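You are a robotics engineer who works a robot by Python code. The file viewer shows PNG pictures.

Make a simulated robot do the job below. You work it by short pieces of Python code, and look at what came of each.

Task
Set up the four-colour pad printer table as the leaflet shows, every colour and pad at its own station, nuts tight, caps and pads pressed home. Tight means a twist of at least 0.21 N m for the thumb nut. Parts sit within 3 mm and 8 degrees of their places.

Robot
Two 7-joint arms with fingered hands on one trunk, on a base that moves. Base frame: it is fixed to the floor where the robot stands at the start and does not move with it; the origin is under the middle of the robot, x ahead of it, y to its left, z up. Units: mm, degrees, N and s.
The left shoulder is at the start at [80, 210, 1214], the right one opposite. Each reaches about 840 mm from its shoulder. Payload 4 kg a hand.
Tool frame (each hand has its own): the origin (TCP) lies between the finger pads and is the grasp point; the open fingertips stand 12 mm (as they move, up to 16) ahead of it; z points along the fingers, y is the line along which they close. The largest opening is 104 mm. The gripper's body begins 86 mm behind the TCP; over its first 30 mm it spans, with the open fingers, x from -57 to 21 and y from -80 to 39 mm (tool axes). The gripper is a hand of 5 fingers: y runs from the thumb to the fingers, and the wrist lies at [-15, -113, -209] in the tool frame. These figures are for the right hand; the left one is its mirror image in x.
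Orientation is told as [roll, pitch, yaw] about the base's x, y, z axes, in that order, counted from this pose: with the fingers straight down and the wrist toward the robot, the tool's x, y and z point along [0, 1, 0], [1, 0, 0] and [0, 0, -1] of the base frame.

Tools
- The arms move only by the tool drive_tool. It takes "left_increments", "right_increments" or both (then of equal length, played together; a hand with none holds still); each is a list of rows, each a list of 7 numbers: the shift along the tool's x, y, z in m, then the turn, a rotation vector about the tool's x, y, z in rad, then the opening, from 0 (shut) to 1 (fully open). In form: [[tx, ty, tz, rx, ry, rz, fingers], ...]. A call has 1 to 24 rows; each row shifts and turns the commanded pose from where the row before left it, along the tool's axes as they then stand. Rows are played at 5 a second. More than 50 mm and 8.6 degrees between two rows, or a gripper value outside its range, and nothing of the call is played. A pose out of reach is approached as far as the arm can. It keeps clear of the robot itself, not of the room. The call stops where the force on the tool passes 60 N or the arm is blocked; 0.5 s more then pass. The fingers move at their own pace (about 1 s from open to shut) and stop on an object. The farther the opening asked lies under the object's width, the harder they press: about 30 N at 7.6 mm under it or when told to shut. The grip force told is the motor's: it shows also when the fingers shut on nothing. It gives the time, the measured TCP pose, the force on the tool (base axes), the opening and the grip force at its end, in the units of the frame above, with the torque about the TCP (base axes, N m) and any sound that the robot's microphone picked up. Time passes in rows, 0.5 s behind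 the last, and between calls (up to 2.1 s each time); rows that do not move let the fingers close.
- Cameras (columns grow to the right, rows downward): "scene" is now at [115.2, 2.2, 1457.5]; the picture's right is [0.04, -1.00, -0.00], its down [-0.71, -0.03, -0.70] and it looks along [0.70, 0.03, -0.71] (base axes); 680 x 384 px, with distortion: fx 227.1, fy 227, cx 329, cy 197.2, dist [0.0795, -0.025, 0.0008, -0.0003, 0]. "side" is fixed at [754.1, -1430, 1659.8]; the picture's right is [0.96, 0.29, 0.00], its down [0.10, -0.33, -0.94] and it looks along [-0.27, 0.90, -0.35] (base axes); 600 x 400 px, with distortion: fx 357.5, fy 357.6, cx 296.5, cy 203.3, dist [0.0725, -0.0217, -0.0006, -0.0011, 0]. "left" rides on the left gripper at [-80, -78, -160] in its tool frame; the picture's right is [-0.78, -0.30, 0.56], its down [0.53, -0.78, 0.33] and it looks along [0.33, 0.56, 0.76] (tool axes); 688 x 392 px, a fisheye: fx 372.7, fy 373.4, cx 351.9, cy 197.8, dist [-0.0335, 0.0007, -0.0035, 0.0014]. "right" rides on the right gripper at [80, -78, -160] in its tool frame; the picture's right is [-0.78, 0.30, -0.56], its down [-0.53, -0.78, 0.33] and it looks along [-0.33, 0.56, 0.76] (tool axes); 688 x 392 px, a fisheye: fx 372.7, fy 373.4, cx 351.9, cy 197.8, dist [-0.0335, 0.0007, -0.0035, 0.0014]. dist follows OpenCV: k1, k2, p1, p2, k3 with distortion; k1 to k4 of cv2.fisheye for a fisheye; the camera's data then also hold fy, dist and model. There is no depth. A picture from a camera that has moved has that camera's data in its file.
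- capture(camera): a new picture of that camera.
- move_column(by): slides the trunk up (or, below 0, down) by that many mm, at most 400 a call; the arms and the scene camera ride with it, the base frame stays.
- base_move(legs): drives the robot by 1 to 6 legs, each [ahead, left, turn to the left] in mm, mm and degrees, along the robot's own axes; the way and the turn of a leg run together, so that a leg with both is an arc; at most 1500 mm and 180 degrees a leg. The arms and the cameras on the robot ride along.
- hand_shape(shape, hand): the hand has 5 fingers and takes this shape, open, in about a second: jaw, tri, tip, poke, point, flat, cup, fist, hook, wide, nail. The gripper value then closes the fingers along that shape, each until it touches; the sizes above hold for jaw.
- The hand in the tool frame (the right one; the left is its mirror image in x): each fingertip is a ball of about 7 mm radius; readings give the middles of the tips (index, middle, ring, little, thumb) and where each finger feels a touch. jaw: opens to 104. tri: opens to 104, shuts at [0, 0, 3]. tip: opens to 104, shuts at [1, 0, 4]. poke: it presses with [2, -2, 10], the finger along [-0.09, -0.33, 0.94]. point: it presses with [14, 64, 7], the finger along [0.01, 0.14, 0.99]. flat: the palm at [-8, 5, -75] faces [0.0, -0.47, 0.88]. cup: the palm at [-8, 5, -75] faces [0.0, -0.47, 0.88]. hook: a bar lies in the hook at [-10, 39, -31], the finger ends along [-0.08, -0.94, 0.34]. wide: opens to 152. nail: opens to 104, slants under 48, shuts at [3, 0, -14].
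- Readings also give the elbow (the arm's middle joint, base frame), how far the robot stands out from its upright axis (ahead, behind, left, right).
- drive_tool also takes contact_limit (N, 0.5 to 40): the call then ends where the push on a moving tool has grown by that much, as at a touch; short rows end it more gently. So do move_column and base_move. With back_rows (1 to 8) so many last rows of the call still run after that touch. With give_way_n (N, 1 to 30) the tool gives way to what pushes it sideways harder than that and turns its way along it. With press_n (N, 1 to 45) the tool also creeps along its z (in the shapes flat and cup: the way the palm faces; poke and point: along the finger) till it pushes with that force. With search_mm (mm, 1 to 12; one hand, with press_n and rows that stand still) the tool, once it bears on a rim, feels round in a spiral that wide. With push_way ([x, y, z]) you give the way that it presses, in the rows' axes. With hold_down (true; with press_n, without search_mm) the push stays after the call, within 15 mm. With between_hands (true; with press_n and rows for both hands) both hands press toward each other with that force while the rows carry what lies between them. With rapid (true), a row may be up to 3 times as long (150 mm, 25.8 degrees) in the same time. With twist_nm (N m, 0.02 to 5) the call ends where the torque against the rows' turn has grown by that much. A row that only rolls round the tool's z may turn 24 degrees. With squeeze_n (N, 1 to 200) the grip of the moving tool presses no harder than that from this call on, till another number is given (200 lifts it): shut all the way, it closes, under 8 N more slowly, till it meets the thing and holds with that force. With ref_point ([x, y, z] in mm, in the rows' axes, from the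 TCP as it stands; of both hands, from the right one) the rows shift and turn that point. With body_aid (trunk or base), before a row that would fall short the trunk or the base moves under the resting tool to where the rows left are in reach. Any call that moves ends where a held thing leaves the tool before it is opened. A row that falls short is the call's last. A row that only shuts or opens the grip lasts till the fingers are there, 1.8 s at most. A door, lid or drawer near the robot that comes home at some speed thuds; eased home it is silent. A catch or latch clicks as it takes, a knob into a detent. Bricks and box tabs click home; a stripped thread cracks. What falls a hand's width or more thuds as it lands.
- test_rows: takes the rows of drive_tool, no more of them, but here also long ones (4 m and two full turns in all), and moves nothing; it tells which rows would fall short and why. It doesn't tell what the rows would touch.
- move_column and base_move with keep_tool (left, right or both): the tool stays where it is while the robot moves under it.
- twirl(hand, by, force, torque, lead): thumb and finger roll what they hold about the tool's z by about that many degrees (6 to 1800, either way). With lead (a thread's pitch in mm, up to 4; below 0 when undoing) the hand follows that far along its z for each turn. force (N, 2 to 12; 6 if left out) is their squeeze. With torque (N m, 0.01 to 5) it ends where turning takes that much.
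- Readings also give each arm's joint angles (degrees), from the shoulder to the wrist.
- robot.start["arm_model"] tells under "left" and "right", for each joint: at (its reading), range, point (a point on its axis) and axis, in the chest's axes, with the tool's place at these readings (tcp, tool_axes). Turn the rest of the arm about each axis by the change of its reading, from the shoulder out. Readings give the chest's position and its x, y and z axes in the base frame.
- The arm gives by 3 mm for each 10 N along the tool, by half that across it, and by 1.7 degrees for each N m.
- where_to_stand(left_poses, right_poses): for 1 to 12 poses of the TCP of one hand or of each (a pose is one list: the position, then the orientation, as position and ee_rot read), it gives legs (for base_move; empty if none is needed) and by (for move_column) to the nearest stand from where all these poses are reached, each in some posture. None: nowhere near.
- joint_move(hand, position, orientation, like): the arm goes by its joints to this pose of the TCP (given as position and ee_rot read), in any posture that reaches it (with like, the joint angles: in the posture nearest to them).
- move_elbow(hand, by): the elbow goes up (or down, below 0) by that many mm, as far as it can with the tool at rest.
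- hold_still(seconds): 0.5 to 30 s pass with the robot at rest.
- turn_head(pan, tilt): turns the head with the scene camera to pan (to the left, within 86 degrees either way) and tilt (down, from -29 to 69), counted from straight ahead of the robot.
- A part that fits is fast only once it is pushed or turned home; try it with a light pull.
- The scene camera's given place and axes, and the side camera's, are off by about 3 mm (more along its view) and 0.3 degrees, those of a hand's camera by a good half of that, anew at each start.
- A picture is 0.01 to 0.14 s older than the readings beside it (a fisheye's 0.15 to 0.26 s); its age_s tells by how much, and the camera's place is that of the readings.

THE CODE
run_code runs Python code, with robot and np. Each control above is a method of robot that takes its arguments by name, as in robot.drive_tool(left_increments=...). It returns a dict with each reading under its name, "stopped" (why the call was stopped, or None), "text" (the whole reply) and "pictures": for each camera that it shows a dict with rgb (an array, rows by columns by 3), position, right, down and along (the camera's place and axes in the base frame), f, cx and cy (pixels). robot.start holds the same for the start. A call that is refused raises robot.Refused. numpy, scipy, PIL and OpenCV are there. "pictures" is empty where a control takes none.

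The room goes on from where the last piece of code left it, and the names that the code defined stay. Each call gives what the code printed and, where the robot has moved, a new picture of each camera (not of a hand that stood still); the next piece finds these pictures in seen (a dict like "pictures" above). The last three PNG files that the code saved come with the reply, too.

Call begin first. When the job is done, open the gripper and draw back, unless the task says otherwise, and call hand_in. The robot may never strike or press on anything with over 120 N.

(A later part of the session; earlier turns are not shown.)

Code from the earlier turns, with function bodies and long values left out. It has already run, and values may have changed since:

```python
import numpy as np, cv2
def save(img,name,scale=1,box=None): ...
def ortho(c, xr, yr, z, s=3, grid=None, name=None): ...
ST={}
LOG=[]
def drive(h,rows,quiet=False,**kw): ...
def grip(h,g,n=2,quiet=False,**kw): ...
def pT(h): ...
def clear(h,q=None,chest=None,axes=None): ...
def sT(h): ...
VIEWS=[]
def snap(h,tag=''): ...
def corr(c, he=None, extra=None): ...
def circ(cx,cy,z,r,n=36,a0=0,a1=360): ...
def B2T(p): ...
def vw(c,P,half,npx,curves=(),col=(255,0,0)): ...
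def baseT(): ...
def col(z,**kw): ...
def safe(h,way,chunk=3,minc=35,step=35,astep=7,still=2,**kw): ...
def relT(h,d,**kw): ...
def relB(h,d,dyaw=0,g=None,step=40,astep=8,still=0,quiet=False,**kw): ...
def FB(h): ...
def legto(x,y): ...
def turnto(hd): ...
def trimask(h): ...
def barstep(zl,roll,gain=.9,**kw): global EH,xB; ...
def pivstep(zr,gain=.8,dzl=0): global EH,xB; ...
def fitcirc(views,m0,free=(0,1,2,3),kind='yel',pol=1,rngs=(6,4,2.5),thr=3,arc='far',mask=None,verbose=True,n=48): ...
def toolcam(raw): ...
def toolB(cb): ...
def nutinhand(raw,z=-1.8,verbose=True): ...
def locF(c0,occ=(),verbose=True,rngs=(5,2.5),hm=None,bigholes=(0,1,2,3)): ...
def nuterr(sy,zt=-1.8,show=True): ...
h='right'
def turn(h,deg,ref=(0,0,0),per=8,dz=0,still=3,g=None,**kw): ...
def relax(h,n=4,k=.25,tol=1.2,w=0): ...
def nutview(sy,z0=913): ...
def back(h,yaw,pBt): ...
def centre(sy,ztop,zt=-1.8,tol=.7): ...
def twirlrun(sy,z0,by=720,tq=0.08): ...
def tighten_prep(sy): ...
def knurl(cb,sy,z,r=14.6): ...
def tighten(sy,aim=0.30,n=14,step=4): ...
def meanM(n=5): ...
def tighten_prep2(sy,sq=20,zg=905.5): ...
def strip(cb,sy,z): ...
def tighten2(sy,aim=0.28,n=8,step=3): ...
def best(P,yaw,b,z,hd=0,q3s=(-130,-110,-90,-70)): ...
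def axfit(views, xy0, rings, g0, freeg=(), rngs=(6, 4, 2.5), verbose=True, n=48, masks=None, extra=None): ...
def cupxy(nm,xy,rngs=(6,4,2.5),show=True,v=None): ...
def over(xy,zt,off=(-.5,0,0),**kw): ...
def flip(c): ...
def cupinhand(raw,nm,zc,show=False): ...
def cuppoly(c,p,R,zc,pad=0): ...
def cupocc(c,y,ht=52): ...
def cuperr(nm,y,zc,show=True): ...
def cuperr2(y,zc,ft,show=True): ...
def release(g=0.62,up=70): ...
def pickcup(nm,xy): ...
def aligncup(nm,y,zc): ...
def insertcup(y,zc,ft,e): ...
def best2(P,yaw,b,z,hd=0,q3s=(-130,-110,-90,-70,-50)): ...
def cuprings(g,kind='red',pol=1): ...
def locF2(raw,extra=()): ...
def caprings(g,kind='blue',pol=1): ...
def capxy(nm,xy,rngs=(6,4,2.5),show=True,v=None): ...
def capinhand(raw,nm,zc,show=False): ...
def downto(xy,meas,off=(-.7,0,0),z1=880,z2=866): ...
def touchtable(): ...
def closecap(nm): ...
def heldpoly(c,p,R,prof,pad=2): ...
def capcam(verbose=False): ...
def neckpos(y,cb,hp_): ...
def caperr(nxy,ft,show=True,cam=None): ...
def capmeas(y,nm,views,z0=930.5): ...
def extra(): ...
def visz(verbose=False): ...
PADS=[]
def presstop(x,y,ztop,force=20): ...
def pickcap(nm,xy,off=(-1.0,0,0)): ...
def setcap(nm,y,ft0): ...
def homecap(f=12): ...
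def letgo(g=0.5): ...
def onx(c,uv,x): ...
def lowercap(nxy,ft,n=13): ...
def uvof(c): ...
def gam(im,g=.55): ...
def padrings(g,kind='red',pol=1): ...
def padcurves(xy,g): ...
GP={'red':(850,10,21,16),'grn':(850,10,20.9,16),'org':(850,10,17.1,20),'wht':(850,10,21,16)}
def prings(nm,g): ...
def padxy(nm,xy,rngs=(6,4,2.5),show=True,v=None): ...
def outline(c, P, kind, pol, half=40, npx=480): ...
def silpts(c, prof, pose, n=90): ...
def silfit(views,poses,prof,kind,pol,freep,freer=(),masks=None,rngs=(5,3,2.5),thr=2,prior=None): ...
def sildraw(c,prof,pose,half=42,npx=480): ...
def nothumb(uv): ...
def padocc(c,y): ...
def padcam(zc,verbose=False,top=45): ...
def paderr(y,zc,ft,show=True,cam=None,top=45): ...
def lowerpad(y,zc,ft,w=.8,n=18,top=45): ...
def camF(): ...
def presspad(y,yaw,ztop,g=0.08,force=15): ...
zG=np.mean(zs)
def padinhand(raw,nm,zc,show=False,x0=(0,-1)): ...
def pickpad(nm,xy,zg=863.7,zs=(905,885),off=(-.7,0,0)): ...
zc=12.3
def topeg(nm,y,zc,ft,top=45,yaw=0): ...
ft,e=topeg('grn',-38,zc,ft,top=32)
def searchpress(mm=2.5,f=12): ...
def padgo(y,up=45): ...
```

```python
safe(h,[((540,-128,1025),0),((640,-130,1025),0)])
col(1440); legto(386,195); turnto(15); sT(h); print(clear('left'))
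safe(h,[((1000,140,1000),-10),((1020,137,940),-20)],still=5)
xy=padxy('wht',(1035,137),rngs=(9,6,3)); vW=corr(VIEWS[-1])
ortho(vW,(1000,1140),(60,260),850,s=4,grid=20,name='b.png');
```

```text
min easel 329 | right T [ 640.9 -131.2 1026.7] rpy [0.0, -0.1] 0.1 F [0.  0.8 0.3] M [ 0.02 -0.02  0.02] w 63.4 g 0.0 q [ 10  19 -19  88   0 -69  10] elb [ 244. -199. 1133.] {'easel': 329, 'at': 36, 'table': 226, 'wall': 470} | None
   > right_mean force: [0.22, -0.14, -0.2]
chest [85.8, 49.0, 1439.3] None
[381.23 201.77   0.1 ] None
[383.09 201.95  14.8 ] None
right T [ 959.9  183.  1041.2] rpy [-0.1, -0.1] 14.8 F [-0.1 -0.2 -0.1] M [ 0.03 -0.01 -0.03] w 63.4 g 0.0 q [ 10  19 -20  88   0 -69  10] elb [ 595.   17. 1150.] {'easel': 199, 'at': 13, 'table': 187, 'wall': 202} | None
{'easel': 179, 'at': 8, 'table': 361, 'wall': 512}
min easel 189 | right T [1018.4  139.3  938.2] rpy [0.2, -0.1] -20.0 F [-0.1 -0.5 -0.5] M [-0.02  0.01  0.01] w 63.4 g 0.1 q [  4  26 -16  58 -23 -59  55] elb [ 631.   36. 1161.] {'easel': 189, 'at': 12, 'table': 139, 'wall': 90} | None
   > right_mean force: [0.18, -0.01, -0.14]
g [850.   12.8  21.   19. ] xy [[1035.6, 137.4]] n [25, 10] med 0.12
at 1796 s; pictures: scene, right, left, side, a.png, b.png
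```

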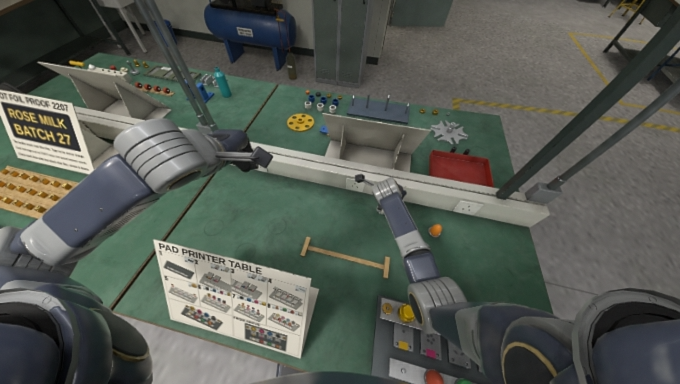

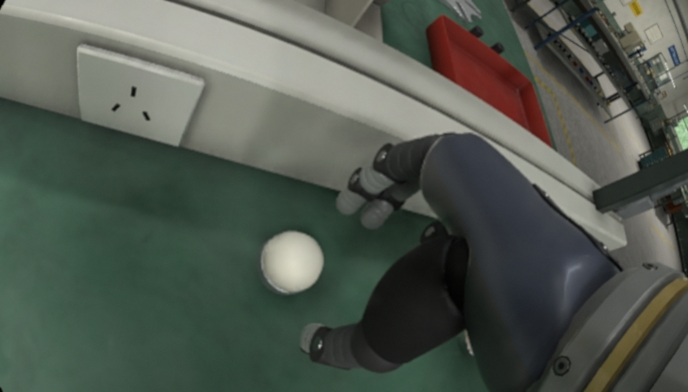

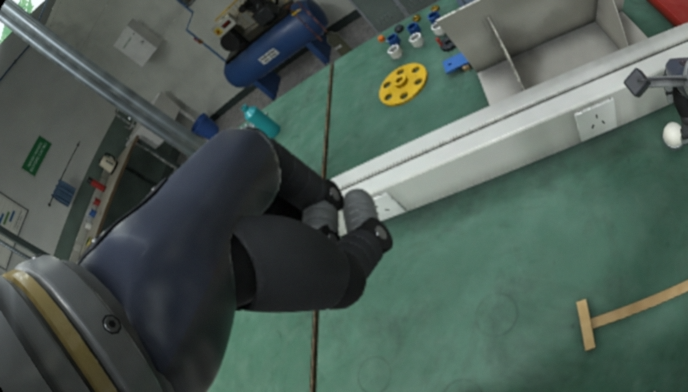

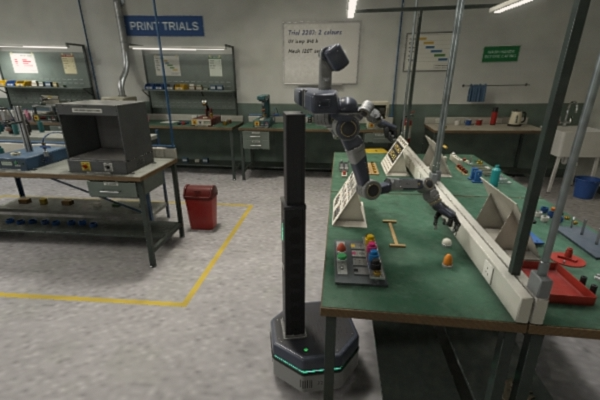

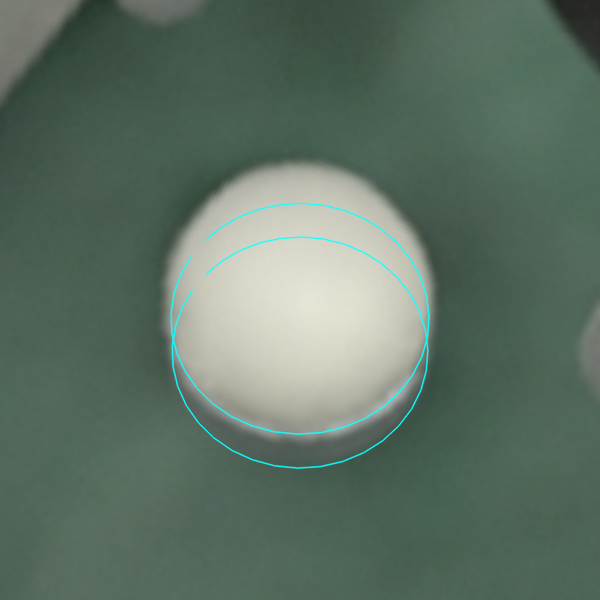

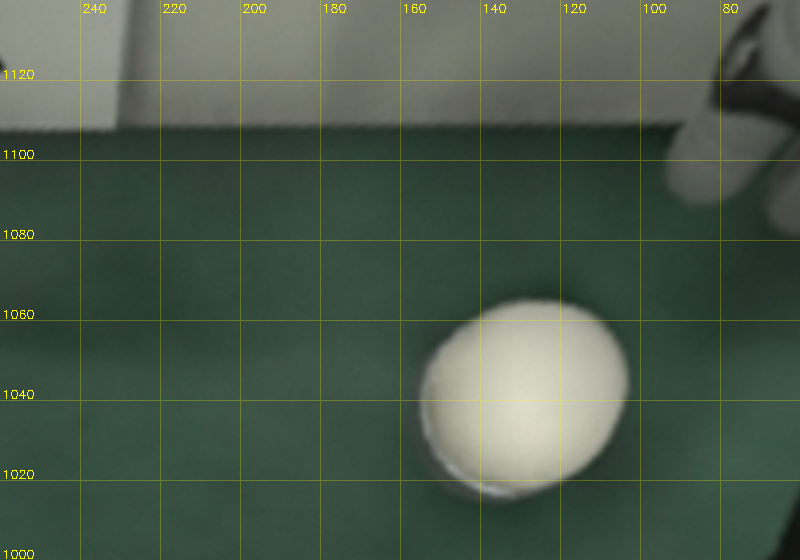

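```python
safe(h,[((1010,137,985),-42)],still=0); col(1400); print(clear('left'))
over(xy,935,(-.7,0,0),step=10,contact_limit=3); assert not ST['stopped']
xy=padxy('wht',xy)
zc,ft=pickpad('wht',xy,zs=(905,885))
```

```text
min easel 179 | right T [1011.1  135.9  985.9] rpy [0.0, 0.1] -41.9 F [ 0.5  0.  -0.1] M [-0.02 -0.01  0.  ] w 63.4 g 0.0 q [ -2  32 -13  60 -28 -79  74] elb [ 652.   58. 1174.] {'easel': 179, 'at': 11, 'table': 187, 'wall': 124} | None
chest [346.5, 265.6, 1402.3] None
{'easel': 150, 'at': 8, 'table': 322, 'wall': 484}
right T [1036.7  138.   933.9] rpy [0.0, 0.1] -41.9 F [-0.2 -0.2  0.7] M [-0.03  0.04 -0.01] w 63.4 g 0.0 q [ -2  36 -13  50 -28 -74  76] elb [ 672.   62. 1151.] {'easel': 179, 'at': 11, 'table': 135, 'wall': 70} | None
   > right_mean force: [0.11, -0.29, -0.15]
g [850.   12.8  21.   19. ] xy [[1036.7, 137.0]] n [25, 11] med 0.13
g [850.   12.8  21.   19. ] xy [[1036.1, 136.9]] n [25, 4] med 0.15
g [850.   12.8  21.   19. ] xy [[1036.9, 136.4]] n [24, 5] med 0.7
g [850.   12.8  21.   19. ] xy [[1037.7, 136.2]] n [22, 5] med 0.49
off [-0.59 -1.82 -0.5 ]
g [850.   12.8  21.   19. ] xy [[1036.0, 136.5]] n [22, 5] med 0.48
off [-0.16  0.06  0.  ]
touch [1037.15  137.59  861.7 ] stopped in row 9 (right hand): the force on the tool changed by as much as was asked; the commanded pose now lies on the row's line, as far along as the tool got
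[-0.34 -0.04  1.53]
[1036.99  136.7   862.6 ] [0.14 0.11 0.93]
[1036.99  136.7   862.7 ] [-0.09  0.3  -0.06]
right T [1037.1  136.7  862.4] rpy [0.0, 0.1] -41.9 F [ 0.3 -0.2  0.4] M [-0.02  0.02  0.01] w 39.1 g 6.7 q [ -4  39 -14  31 -30 -61  85] elb [ 684.   70. 1157.] {'easel': 177, 'at': 11, 'table': 63, 'wall': 40} | None
   > right_mean force: [0.21, -0.03, -0.06]
   > right_touch: [[6.7, 20.2, 3.7], [-7.3, 22.7, 3.1], -, -, [0.1, -21.3, 3.2]]
pad in hand [ 0.66 -1.35]
right T [1036.3  136.8  876.8] rpy [0.0, 0.2] -41.9 F [ 0.7 -0.4 -0.4] M [-0.03  0.02 -0.02] w 36.1 g 10.2 q [ -3  38 -14  36 -30 -64  83] elb [ 680.   67. 1154.] {'easel': 177, 'at': 11, 'table': 79, 'wall': 43} | None
   > right_mean force: [0.15, -0.05, -0.83]
   > right_touch: [[7.1, 20.2, 3.3], [-7.2, 22.5, 4.1], -, -, [0.4, -21.6, 3.5]]
pad in hand [ 0.18 -1.36]
at 1819 s; pictures: scene, right, left, side, a.png, b.png
```

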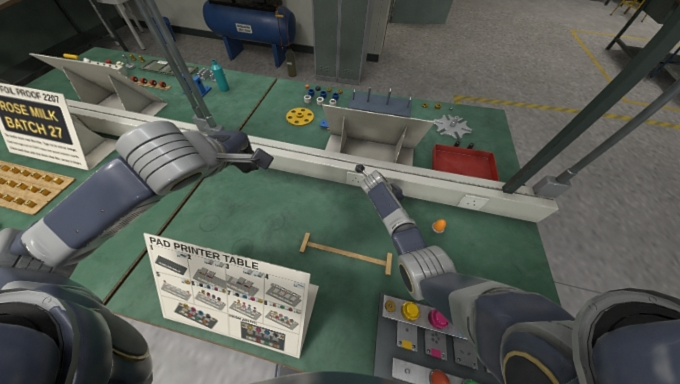

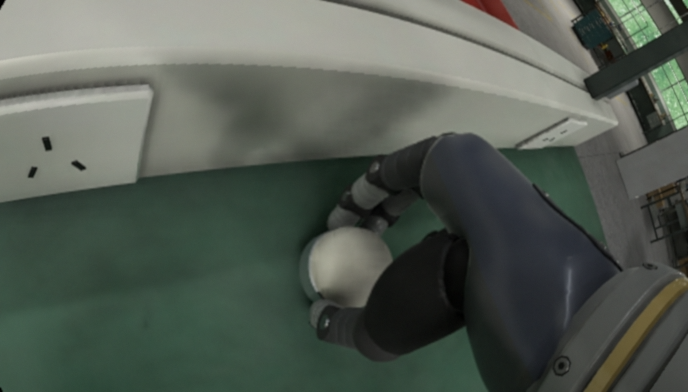

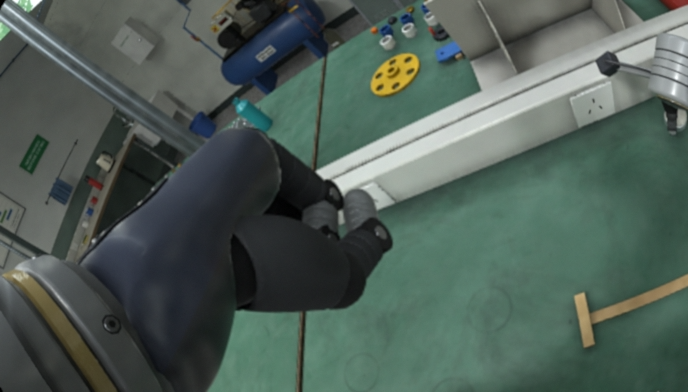

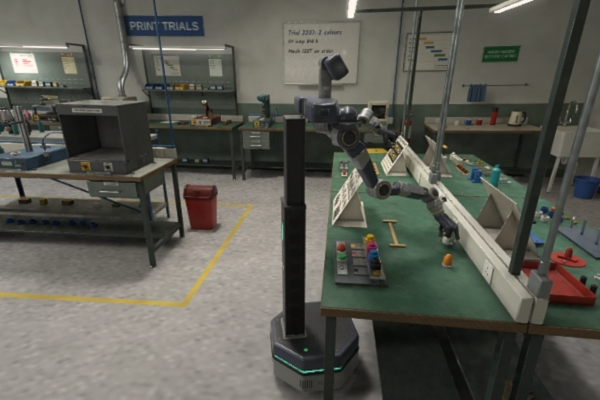

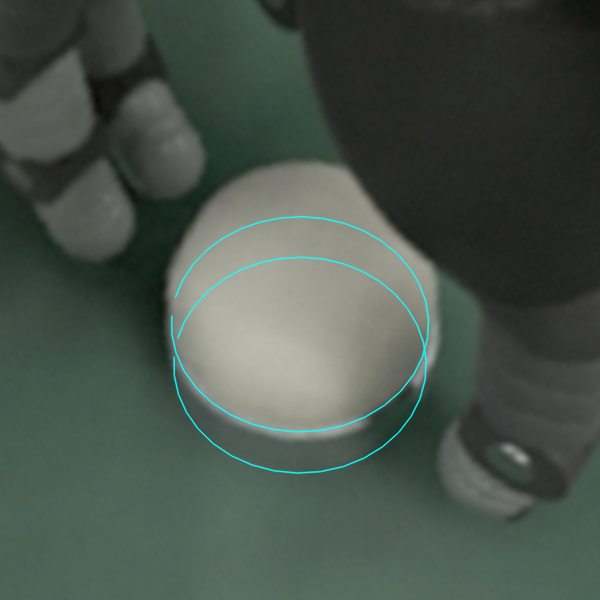

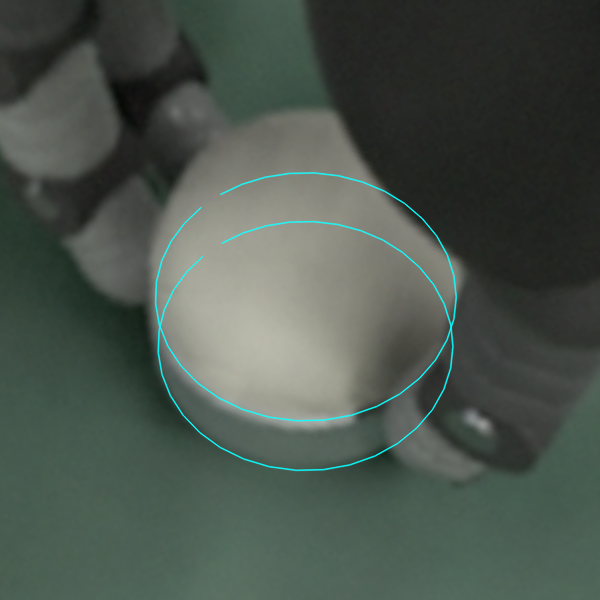

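```python
zc=12.0
relT(h,(-8,0,110),step=15,still=1,quiet=True)
safe(h,[((1000,140,1000),-30),((960,180,1000),15)])
ft=padinhand(snap(h),'wht',zc)
col(1435); turnto(0); legto(88,100); col(1420); sT(h)
ZP=888.3
ft,e=topeg('wht',114,zc,ft,top=45)
```

```text
min easel 178 | right T [ 960.7  180.1 1000. ] rpy [0.1, 0.2] 15.0 F [ 0.3 -0.2 -1.8] M [0.   0.   0.01] w 36.1 g 10.4 q [  9  18 -16  88   0 -69   8] elb [ 592.   21. 1113.] {'easel': 189, 'at': 13, 'table': 149, 'wall': 175} | None
   > right_mean force: [-0.3, 0.27, -1.26]
   > right_touch: [[6.8, 20.3, 4.7], [-6.6, 21.9, 3.4], -, -, [-0.5, -21.5, 2.9]]
pad in hand [ 0.07 -1.36]
chest [346.7, 267.4, 1433.7] None
[381.74 200.05   0.  ] None
[ 97.55 100.59  -0.2 ] None
chest [80.4, 117.4, 1421.8] None
right T [ 648.2  -65.8 1019.2] rpy [-0.2, 0.3] 0.2 F [ 1.2 -0.1 -0.8] M [-0.01  0.    0.03] w 36.1 g 10.1 q [ 10  18 -18  88   0 -69   9] elb [ 252. -127. 1133.] {'easel': 264, 'at': 36, 'table': 220, 'wall': 461} | None
   > right_touch: [[8.1, 19.8, 3.9], [-7.0, 21.7, 4.3], -, -, [-0.3, -21.1, 3.2]]
min easel 215 | right T [521.1  25.1 955.8] rpy [-0.2, 0.3] 0.2 F [0.3 0.1 0.4] M [ 0.02  0.03 -0.02] w 36.1 g 9.7 q [  0  -4 -25  98 -19 -61  29] elb [ 135. -118. 1125.] {'easel': 215, 'at': 36, 'table': 157, 'wall': 568} | None
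   > right_mean force: [0.32, -0.19, -0.87]
   > right_touch: [[7.4, 20.4, 4.0], [-6.7, 21.6, 3.5], -, -, [-0.2, -21.2, 2.2]]
locF [-0.7   0.22 -0.47 -0.02  0.04  0.16] [(4, 11), (5, 4), (7, 10), (8, 4), (11, 10), (24, 12), (25, 9), (27, 12)] med 0.26
pad in hand [ 0.08 -1.18]
pad err [ 0.8  0.6 54.8] F [ 0.3 -0.3 -0.9] M [ 0.03  0.03 -0.02] w 36.1 z 955.8 
pad err [-2.  -0.2 14.6] F [-0.  -0.2 -0.9] M [ 0.05  0.03 -0.02] w 35.1 z 915.7 
pad err [-2.  -0.2 14.6] F [-0.  -0.2 -0.9] M [ 0.05  0.03 -0.02] w 35.1 z 915.7 
pad err [ 1.1 -0.1  3.7] F [ 0.  -0.1 -0.9] M [0.02 0.01 0.01] w 35.1 z 904.2 
pad err [-0.1 -0.6  1.8] F [ 0.1  0.3 -1. ] M [ 0.02 -0.01 -0.02] w 35.1 z 903.2 
pad err [-0.4  0.5  1.1] F [-0.2 -0.1 -0.9] M [ 0.01 -0.01  0.03] w 35.1 z 901.6 
pad err [-0.4  0.8 -0.2] F [ 0.1  0.  -0.9] M [ 0.02 -0.    0.01] w 35.1 z 899.4 
pad err [-0.2  0.5 -1. ] F [-0.3  0.4  0.3] M [0.03 0.04 0.  ] w 35.1 z 900.2 
pad err [-0.6  0.3 -2.6] F [-0.4  0.6 -0.2] M [-0.01 -0.03  0.01] w 35.1 z 898.6 
pad err [-0.4  0.3 -3.1] F [-1.9  1.  -0.1] M [0.01 0.04 0.  ] w 35.1 z 898.1 
pad err [-0.4  0.1 -3.6] F [-1.3  1.   0.3] M [-0.    0.04  0.  ] w 35.1 z 897.8 
pad err [-0.6  0.1 -4.4] F [-0.2  0.7 -0.4] M [ 0.01 -0.01 -0.02] w 35.6 z 895.6 
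pad err [-0.6 -0.3 -5.5] F [-0.5  0.7  0.1] M [ 0.04  0.   -0.01] w 35.6 z 896.3 
pad err [-1.2  0.7 -6.1] F [ 0.   0.2 -1. ] M [0.01 0.03 0.02] w 35.7 z 895.1 
pad err [-1.   0.2 -7.8] F [ 0.3 -0.2 -1. ] M [-0.01  0.   -0.01] w 35.9 z 892.1 
pad err [-1.1  0.4 -9.1] F [ 0.2 -1.4  0.1] M [-0.01  0.01 -0.01] w 35.8 z 892.0 
pad err [-1.1  0.4 -9.7] F [ 0.3 -0.2  2.4] M [ 0.01 -0.01 -0.02] w 36.9 z 891.5
at 1853 s; pictures: scene, right, left, side, b.png, a.png
```

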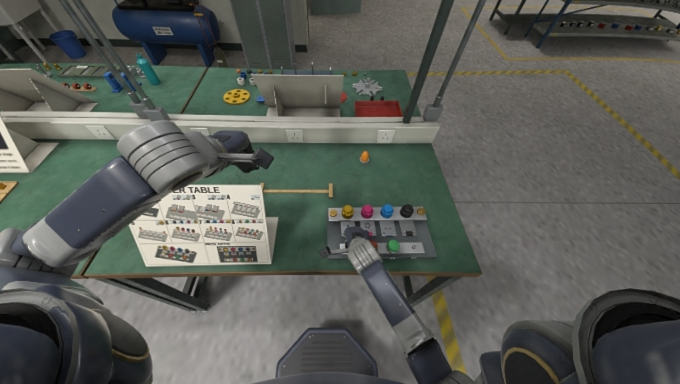

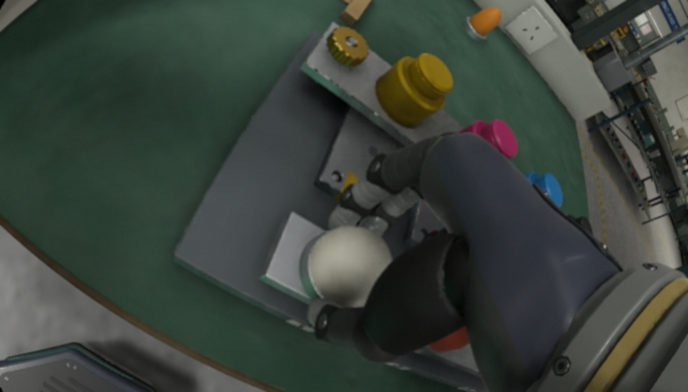

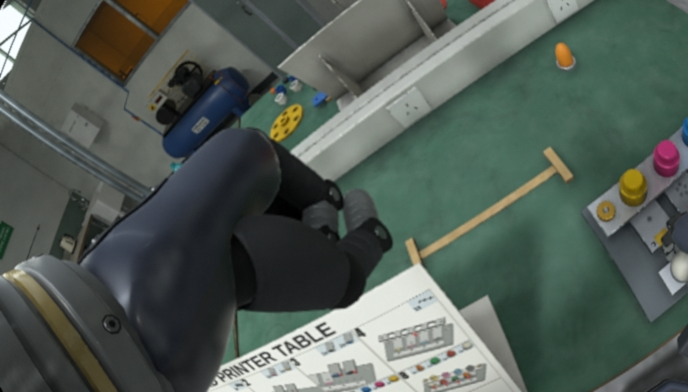

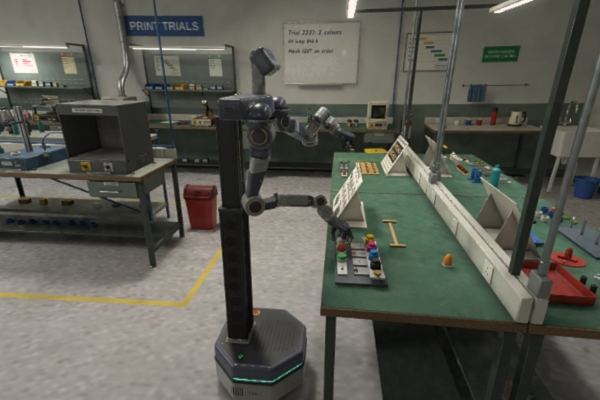

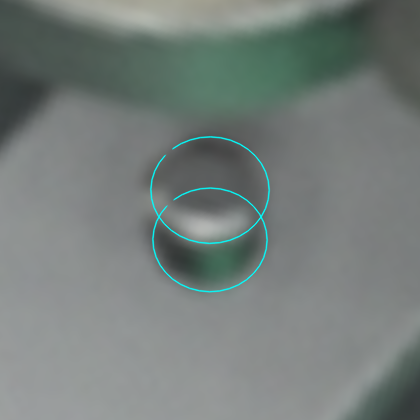

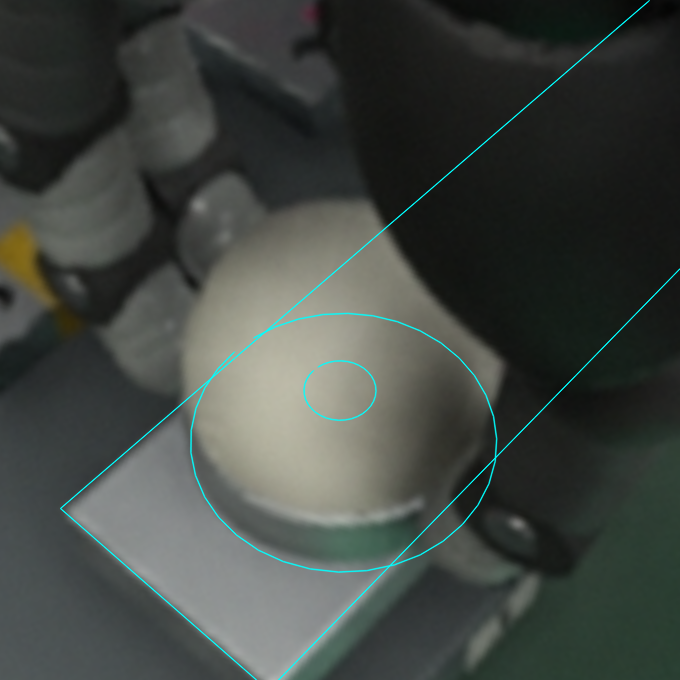

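```python
print([l for t in LOG[-8:] for l in t.split('\n') if 'heard' in l])
H=homecap(); e=paderr(114,zc,ft); print(H)
```

```text
[]
6 [-0.5  0.4  4.9] [-74.4  115.66 890.8 ] ['heard: snap'] None
12 [-1.8 -0.5 10.4] [-73.95 115.88 890.3 ] [] None
pad err [ -0.5   0.4 -10.5] F [-1.8 -0.5 10.4] M [ 0.03  0.04 -0.04] w 35.5 z 890.3 
['heard: snap']
at 1858 s; pictures: scene, side, a.png
```

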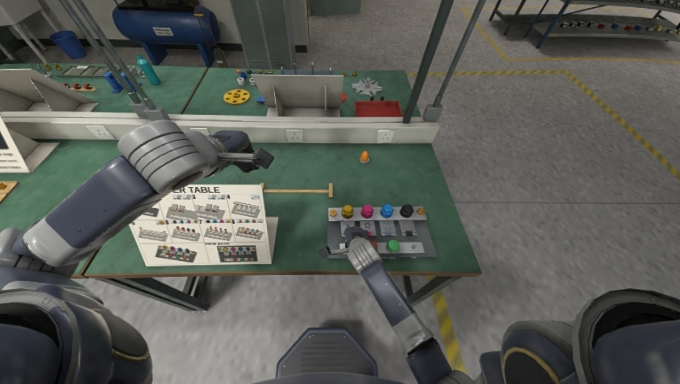

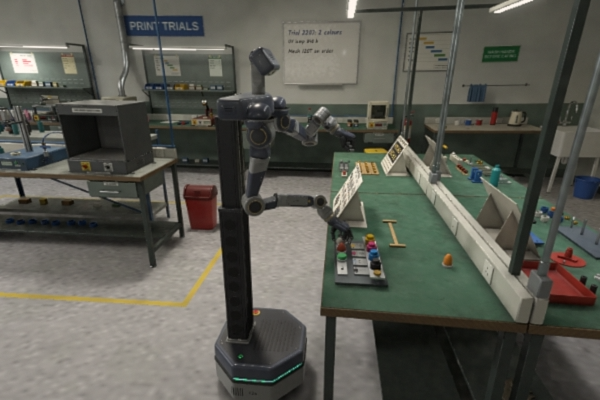

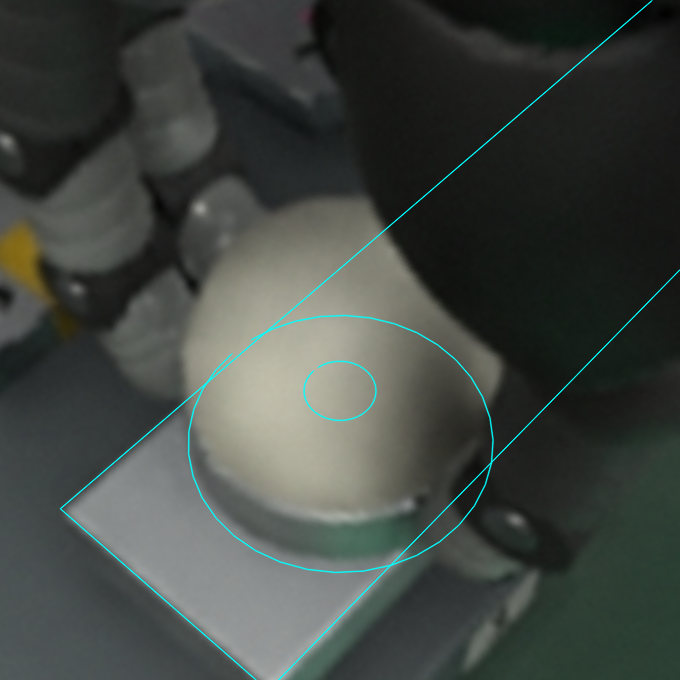

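```python
import inspect
padgo(114, up=60)
sT(h)
```

```text
[0.57 0.12 0.56]
right T [519.3  25.8 948.9] rpy [-0.3, -0.1] 0.1 F [-0.1  0.2  0.6] M [ 0.01 -0.   -0.01] w 61.1 g 0.0 q [ -1  -5 -24  97 -20 -60  30] elb [ 133. -120. 1122.] {'easel': 214, 'at': 36, 'table': 150, 'wall': 570} | None
at 1863 s; pictures: scene, right, side
```

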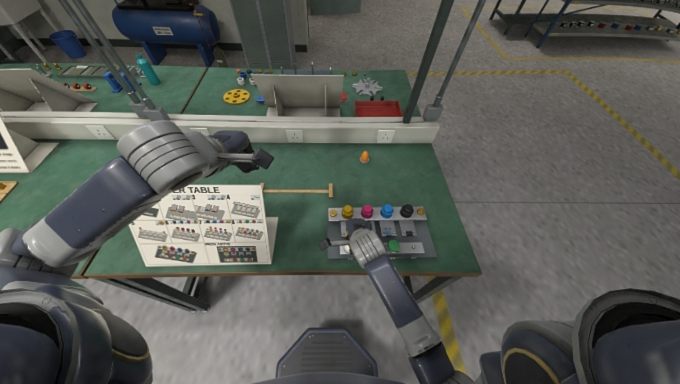

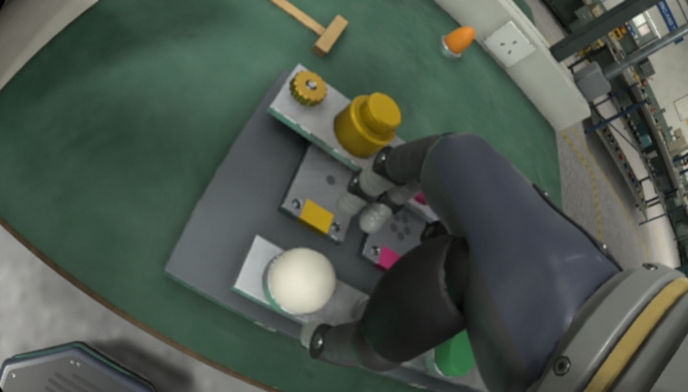

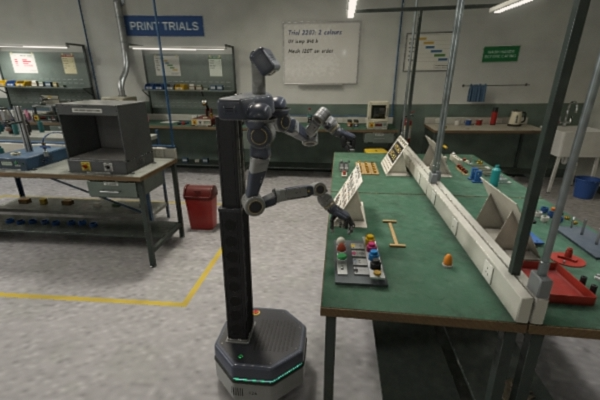

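```python
cb=camF()
save(gam(vw(cb,(-74,114,897),45,700,[circ(-74,114,879,22),circ(-74,114,891.8,21.9)],(0,255,255)),.8),'b.png')
presspad(114,0,922)
```

```text
locF [-0.36  0.5  -1.54 -0.01  0.13  0.17] [(4, 4), (5, 6), (7, 10), (8, 10), (11, 9), (12, 4), (24, 11), (25, 9), (27, 12)] med 0.27
min easel 222 | right T [520.7  21.5 968. ] rpy [0.3, 0.0] 0.1 F [ 0.   0.  -0.2] M [ 0.   -0.03  0.02] w 61.1 g 0.1 q [  0  -4 -24 100 -18 -63  28] elb [ 138. -114. 1124.] {'easel': 222, 'at': 36, 'table': 168, 'wall': 571} | None
   > right_mean force: [-0.04, -0.12, 0.09]
touch True [None, [-5.0, 8.8, 10.4], None, None, None]
3 N: F [ 0.8 -0.   2.8] z 928.2 vis [-73.9 115.9 926.4] w 8.1 [] None
15 N: F [ 0.7 -0.4 13.8] z 925.0 vis [-71.8 115.7 925. ] w 6.8 [] None
3 N: F [ 1.9 -0.2  3.3] z 925.3 vis [-72.5 115.4 925. ] w 8.3 [] None
at 1884 s; pictures: scene, right, side, b.png
```

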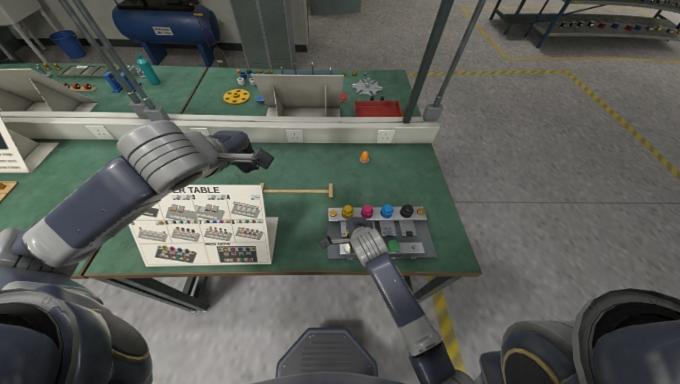

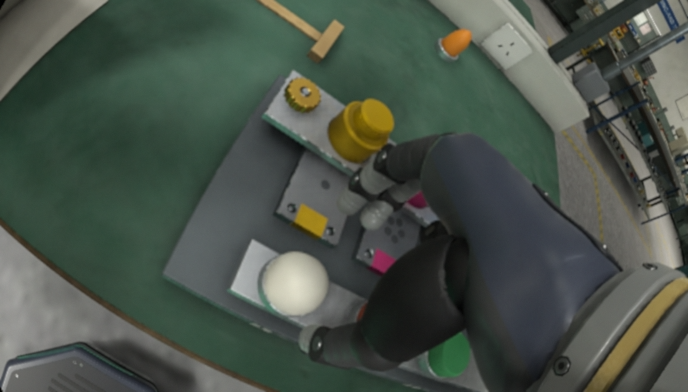

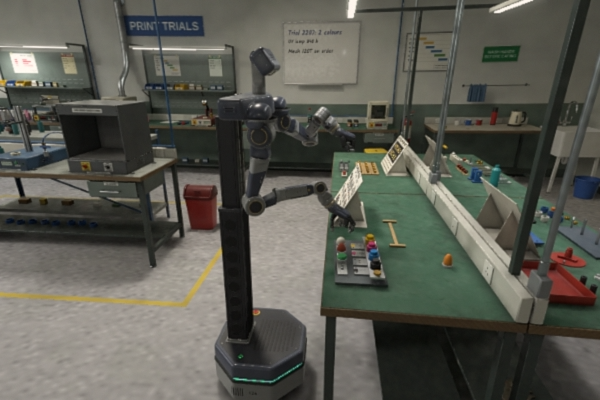

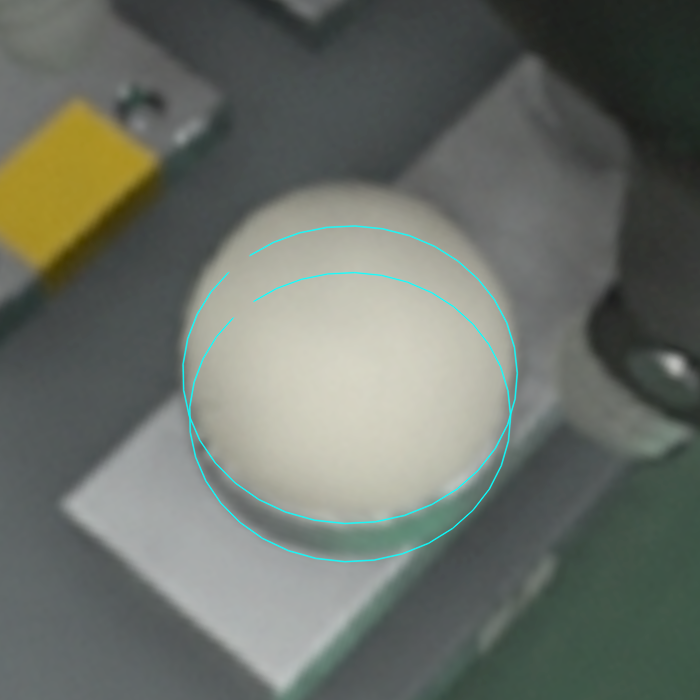

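```python
safe(h,[(np.array([pT(h)[0],pT(h)[1],1025]),0),(np.array([620,-60,1025]),0)])
print(baseT(), ST['chest_position'] if 'chest_position' in ST else [k for k in ST.keys()])
```

```text
min easel 241 | right T [ 619.3  -61.  1025.2] rpy [0.2, 0.0] 0.0 F [-0.8  0.2  0.7] M [-0.03  0.01  0.04] w 65.6 g 0.0 q [  8  14 -15  94  -1 -71   8] elb [ 224. -119. 1125.] {'easel': 268, 'at': 36, 'table': 224, 'wall': 489} | None
   > right_mean force: [0.11, -0.22, 0.03]
[ 97.66 100.67  -0.2 ] ['stopped', 'time', 'left_position', 'left_ee_rot', 'left_force', 'left_moment', 'left_width', 'left_grip_force', 'left_shape', 'left_fingertips', 'left_joint angles', 'left_elbow', 'right_position', 'right_ee_rot', 'right_force', 'right_moment', 'right_width', 'right_grip_force', 'right_shape', 'right_fingertips', 'right_joint angles', 'right_elbow', 'trunk travel left (down, up)', 'robot x, y, heading', 'stands out', 'chest position', 'chest axes', 'head pan, tilt', 'text', 'left_mean force', 'right_mean force', "left joints allow a turn about the tool's z of", 'left hand out of reach, approached as far as the arm can', "right joints allow a turn about the tool's z of", 'right_touch', 'stopped in row 9 (right hand)', 'stopped in row 10 (right hand)', 'stopped in row 4 (right hand)', 'stopped in row 8 (right hand)', 'stopped in row 7 (right hand)', 'fingers rolled', 'strokes', 'stopped in row 5 (right hand)', 'stopped in row 3 (right hand)', 'the right tool went since the first touch', 'heard', 'stopped in row 6 (right hand)', 'stopped in row 12 (right hand)', 'stopped in row 20 (right hand)', 'stopped in row 14 (right hand)', 'stopped in row 15 (right hand)', 'stopped in row 21 (right hand)']
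at 1886 s; pictures: scene, right, side
```

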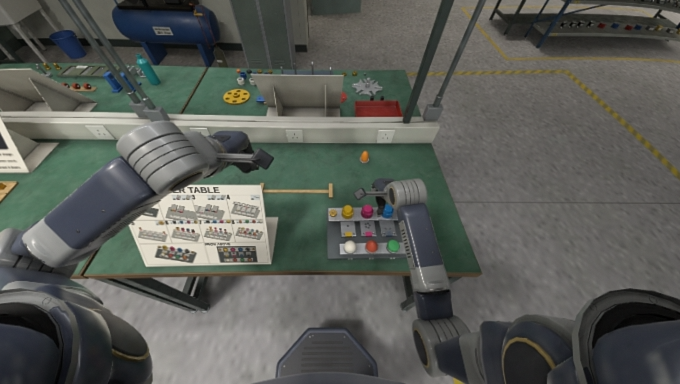

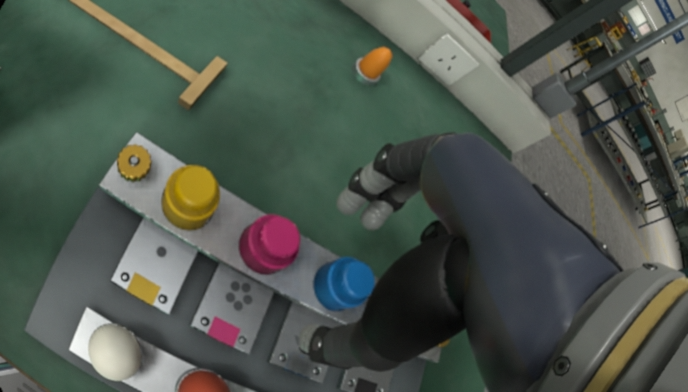

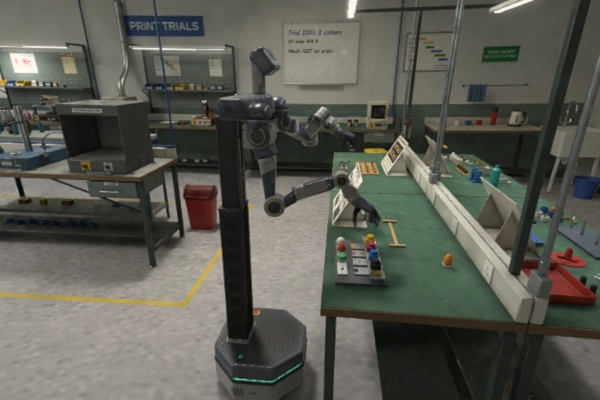

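```python
print(ST['chest position'], pT('left'), clear('left'))
legto(240,90); print(clear('left'),clear('right'),ST['chest position'])
legto(375,85); print(clear('left'),clear('right')); sT(h)
```

```text
[79.4, 118.9, 1421.2] [ 549.88  284.03 1263.9 ] {'easel': 205, 'at': 35, 'table': 362, 'wall': 671}
[237.88  95.95   0.1 ] None
{'easel': 177, 'at': 8, 'table': 341, 'wall': 554} {'easel': 273, 'at': 36, 'table': 178, 'wall': 352} [227.9, 133.9, 1422.9]
[379.59  83.66   0.2 ] None
{'easel': 119, 'at': 8, 'table': 341, 'wall': 463} {'easel': 332, 'at': 36, 'table': 163, 'wall': 236}
right T [ 900.9  -81.6 1025.2] rpy [0.2, 0.0] 0.0 F [-0.6  0.1 -0.6] M [-0.02  0.02  0.01] w 65.6 g 0.0 q [  8  13 -15  95  -1 -71   8] elb [ 506. -140. 1129.] {'easel': 332, 'at': 36, 'table': 163, 'wall': 236} | None
at 1891 s; pictures: scene, right, left, side
```

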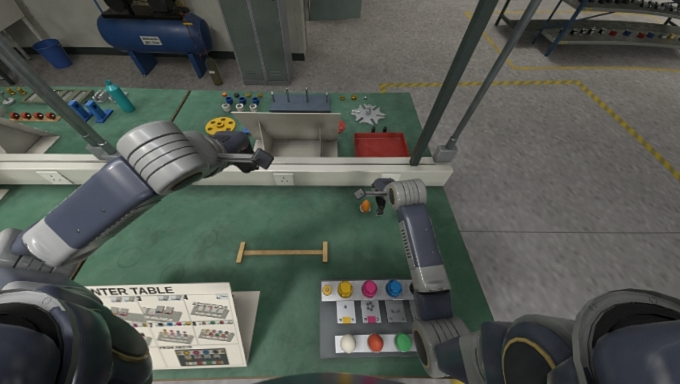

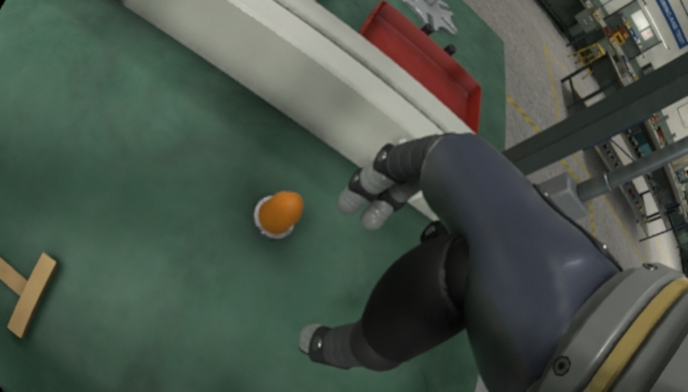

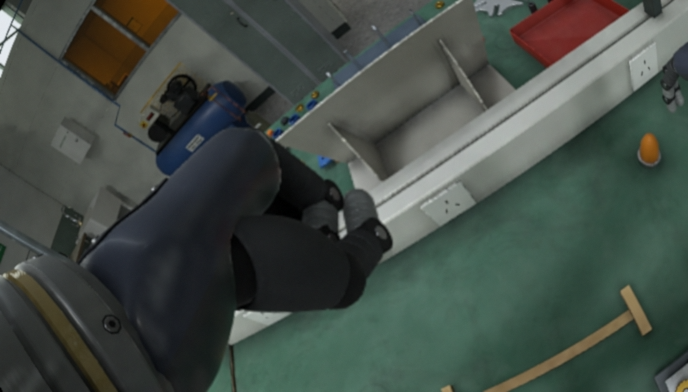

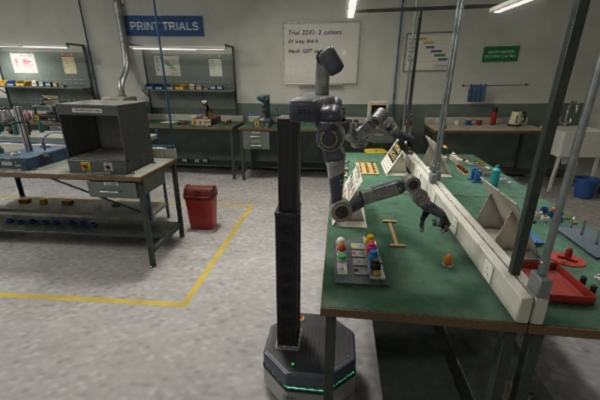

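```python
v=corr(snap(h))
xy=padxy('org',np.array([985.,-70.]),rngs=(14,9,6,3),v=v); print(xy)
save(gam(vw(v,(*xy,875),60,600,padcurves(xy,GP['org'])+[circ(*xy,912,3)],(0,255,255)),.75),'a.png')
```

```text
g [850.   12.8  17.1  23. ] xy [[986.3, -71.7]] n [27, 10] med 0.11
[986.26 -71.74]
at 1891 s; pictures: a.png
```

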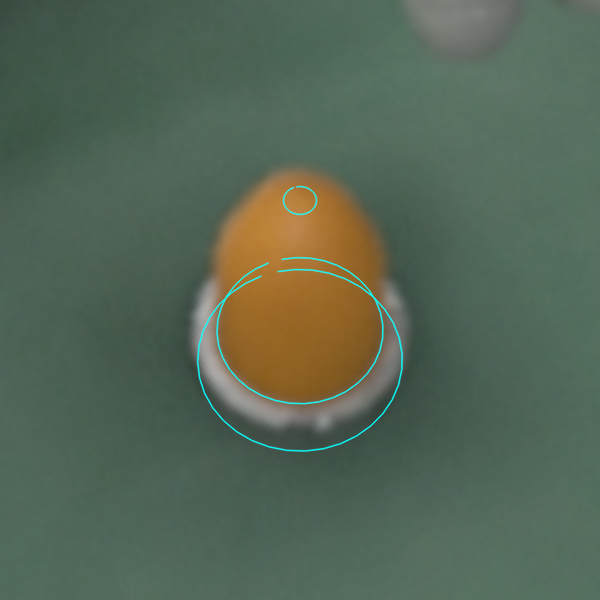

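```python
safe(h,[(np.array([xy[0],xy[1],1000]),0),(np.array([xy[0],xy[1],945]),0)],still=4)
xy=padxy('org',xy); print(xy, ST['right_shape'], ST['right_fingertips'])
```

```text
min easel 365 | right T [981.8 -71.8 945.9] rpy [0.2, 0.0] 0.0 F [-0.4  1.   0. ] M [-0.02  0.02 -0.01] w 65.6 g 0.1 q [  4  26 -15  63   0 -52  12] elb [ 571. -142. 1145.] {'easel': 365, 'at': 36, 'table': 145, 'wall': 125} | None
   > right_mean force: [0.25, 0.2, -0.16]
g [850.   12.8  17.1  23. ] xy [[984.7, -71.0]] n [26, 10] med 0.16
[984.72 -70.95] tri [[9.4, 39.0, 4.5], [-9.2, 38.9, 4.2], [-23.7, -7.4, -55.3], [-36.3, -7.8, -61.8], [0.2, -40.6, 3.3]]
at 1893 s; pictures: scene, right, side, a.png
```

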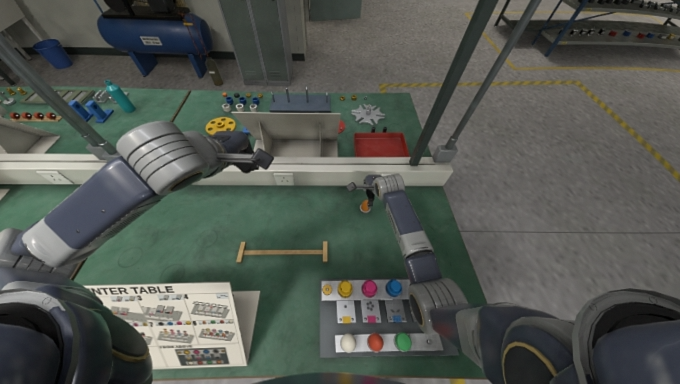

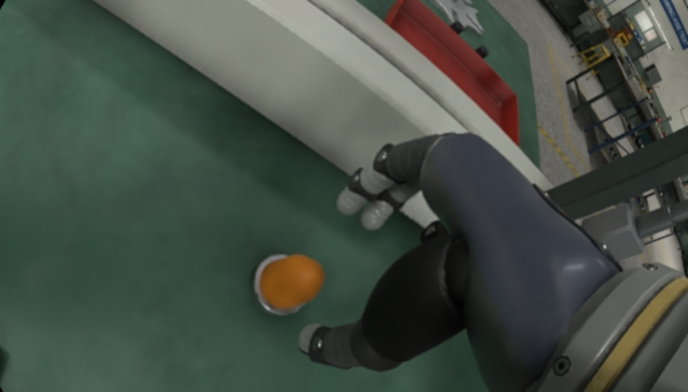

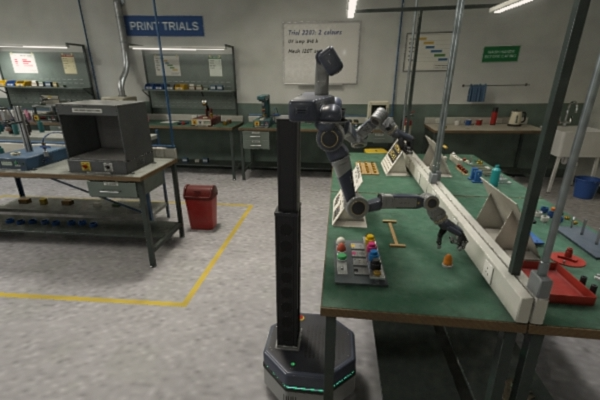

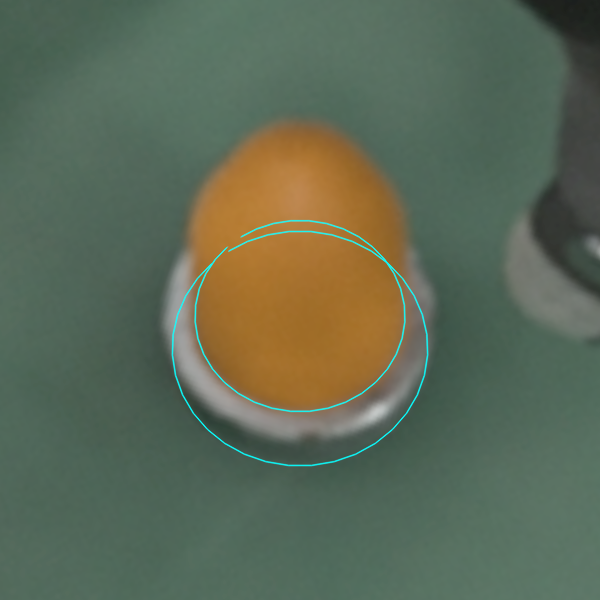

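```python
zc,ft=pickpad('org',xy,zs=(920,900,884))
sT(h)
```

```text
g [850.   12.8  17.1  23. ] xy [[984.4, -70.8]] n [25, 10] med 0.12
g [850.   12.8  17.1  23. ] xy [[985.2, -70.7]] n [25, 10] med 0.16
g [850.   12.8  17.1  23. ] xy [[985.3, -71.5]] n [25, 5] med 0.21
g [850.   12.8  17.1  23. ] xy [[984.8, -71.7]] n [26, 5] med 0.19
off [-0.01  0.33  0.7 ]
touch [983.91 -71.64 862.  ] stopped in row 9 (right hand): the force on the tool changed by as much as was asked; the commanded pose now lies on the row's line, as far along as the tool got
[ 0.11 -0.25  0.17]
right T [983.9 -71.6 862. ] rpy [0.2, 0.0] 0.0 F [0.6 0.1 0.4] M [ 0.02 -0.03 -0.03] w 37.0 g 10.3 q [  2  28 -15  44  -2 -35  15] elb [ 583. -135. 1150.] {'easel': 360, 'at': 36, 'table': 62, 'wall': 99} | None
   > right_mean force: [0.02, 0.01, 0.3]
   > right_touch: [[6.5, 20.7, 5.6], [-7.1, 21.4, 4.1], -, -, [0.3, -20.7, 2.9]]
pad in hand [ 0.4  -0.05]
right T [984.8 -70.5 878.8] rpy [0.2, 0.0] 0.0 F [-0.6 -0.8 -0.5] M [-0.03 -0.   -0.01] w 37.0 g 10.2 q [  2  27 -15  48  -2 -39  14] elb [ 578. -138. 1144.] {'easel': 360, 'at': 36, 'table': 79, 'wall': 101} | None
   > right_mean force: [0.05, -0.07, -0.83]
   > right_touch: [[7.3, 20.5, 3.9], [-7.3, 20.8, 4.4], -, -, [0.2, -20.9, 2.8]]
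pad in hand [0.33 0.14]
right T [984.8 -70.5 878.8] rpy [0.2, 0.0] 0.0 F [-0.6 -0.8 -0.5] M [-0.03 -0.   -0.01] w 37.0 g 10.2 q [  2  27 -15  48  -2 -39  14] elb [ 578. -138. 1144.] {'easel': 360, 'at': 36, 'table': 79, 'wall': 101} | None
   > right_mean force: [0.05, -0.07, -0.83]
   > right_touch: [[7.3, 20.5, 3.9], [-7.3, 20.8, 4.4], -, -, [0.2, -20.9, 2.8]]
at 1908 s; pictures: scene, right, side, a.png, b.png
```

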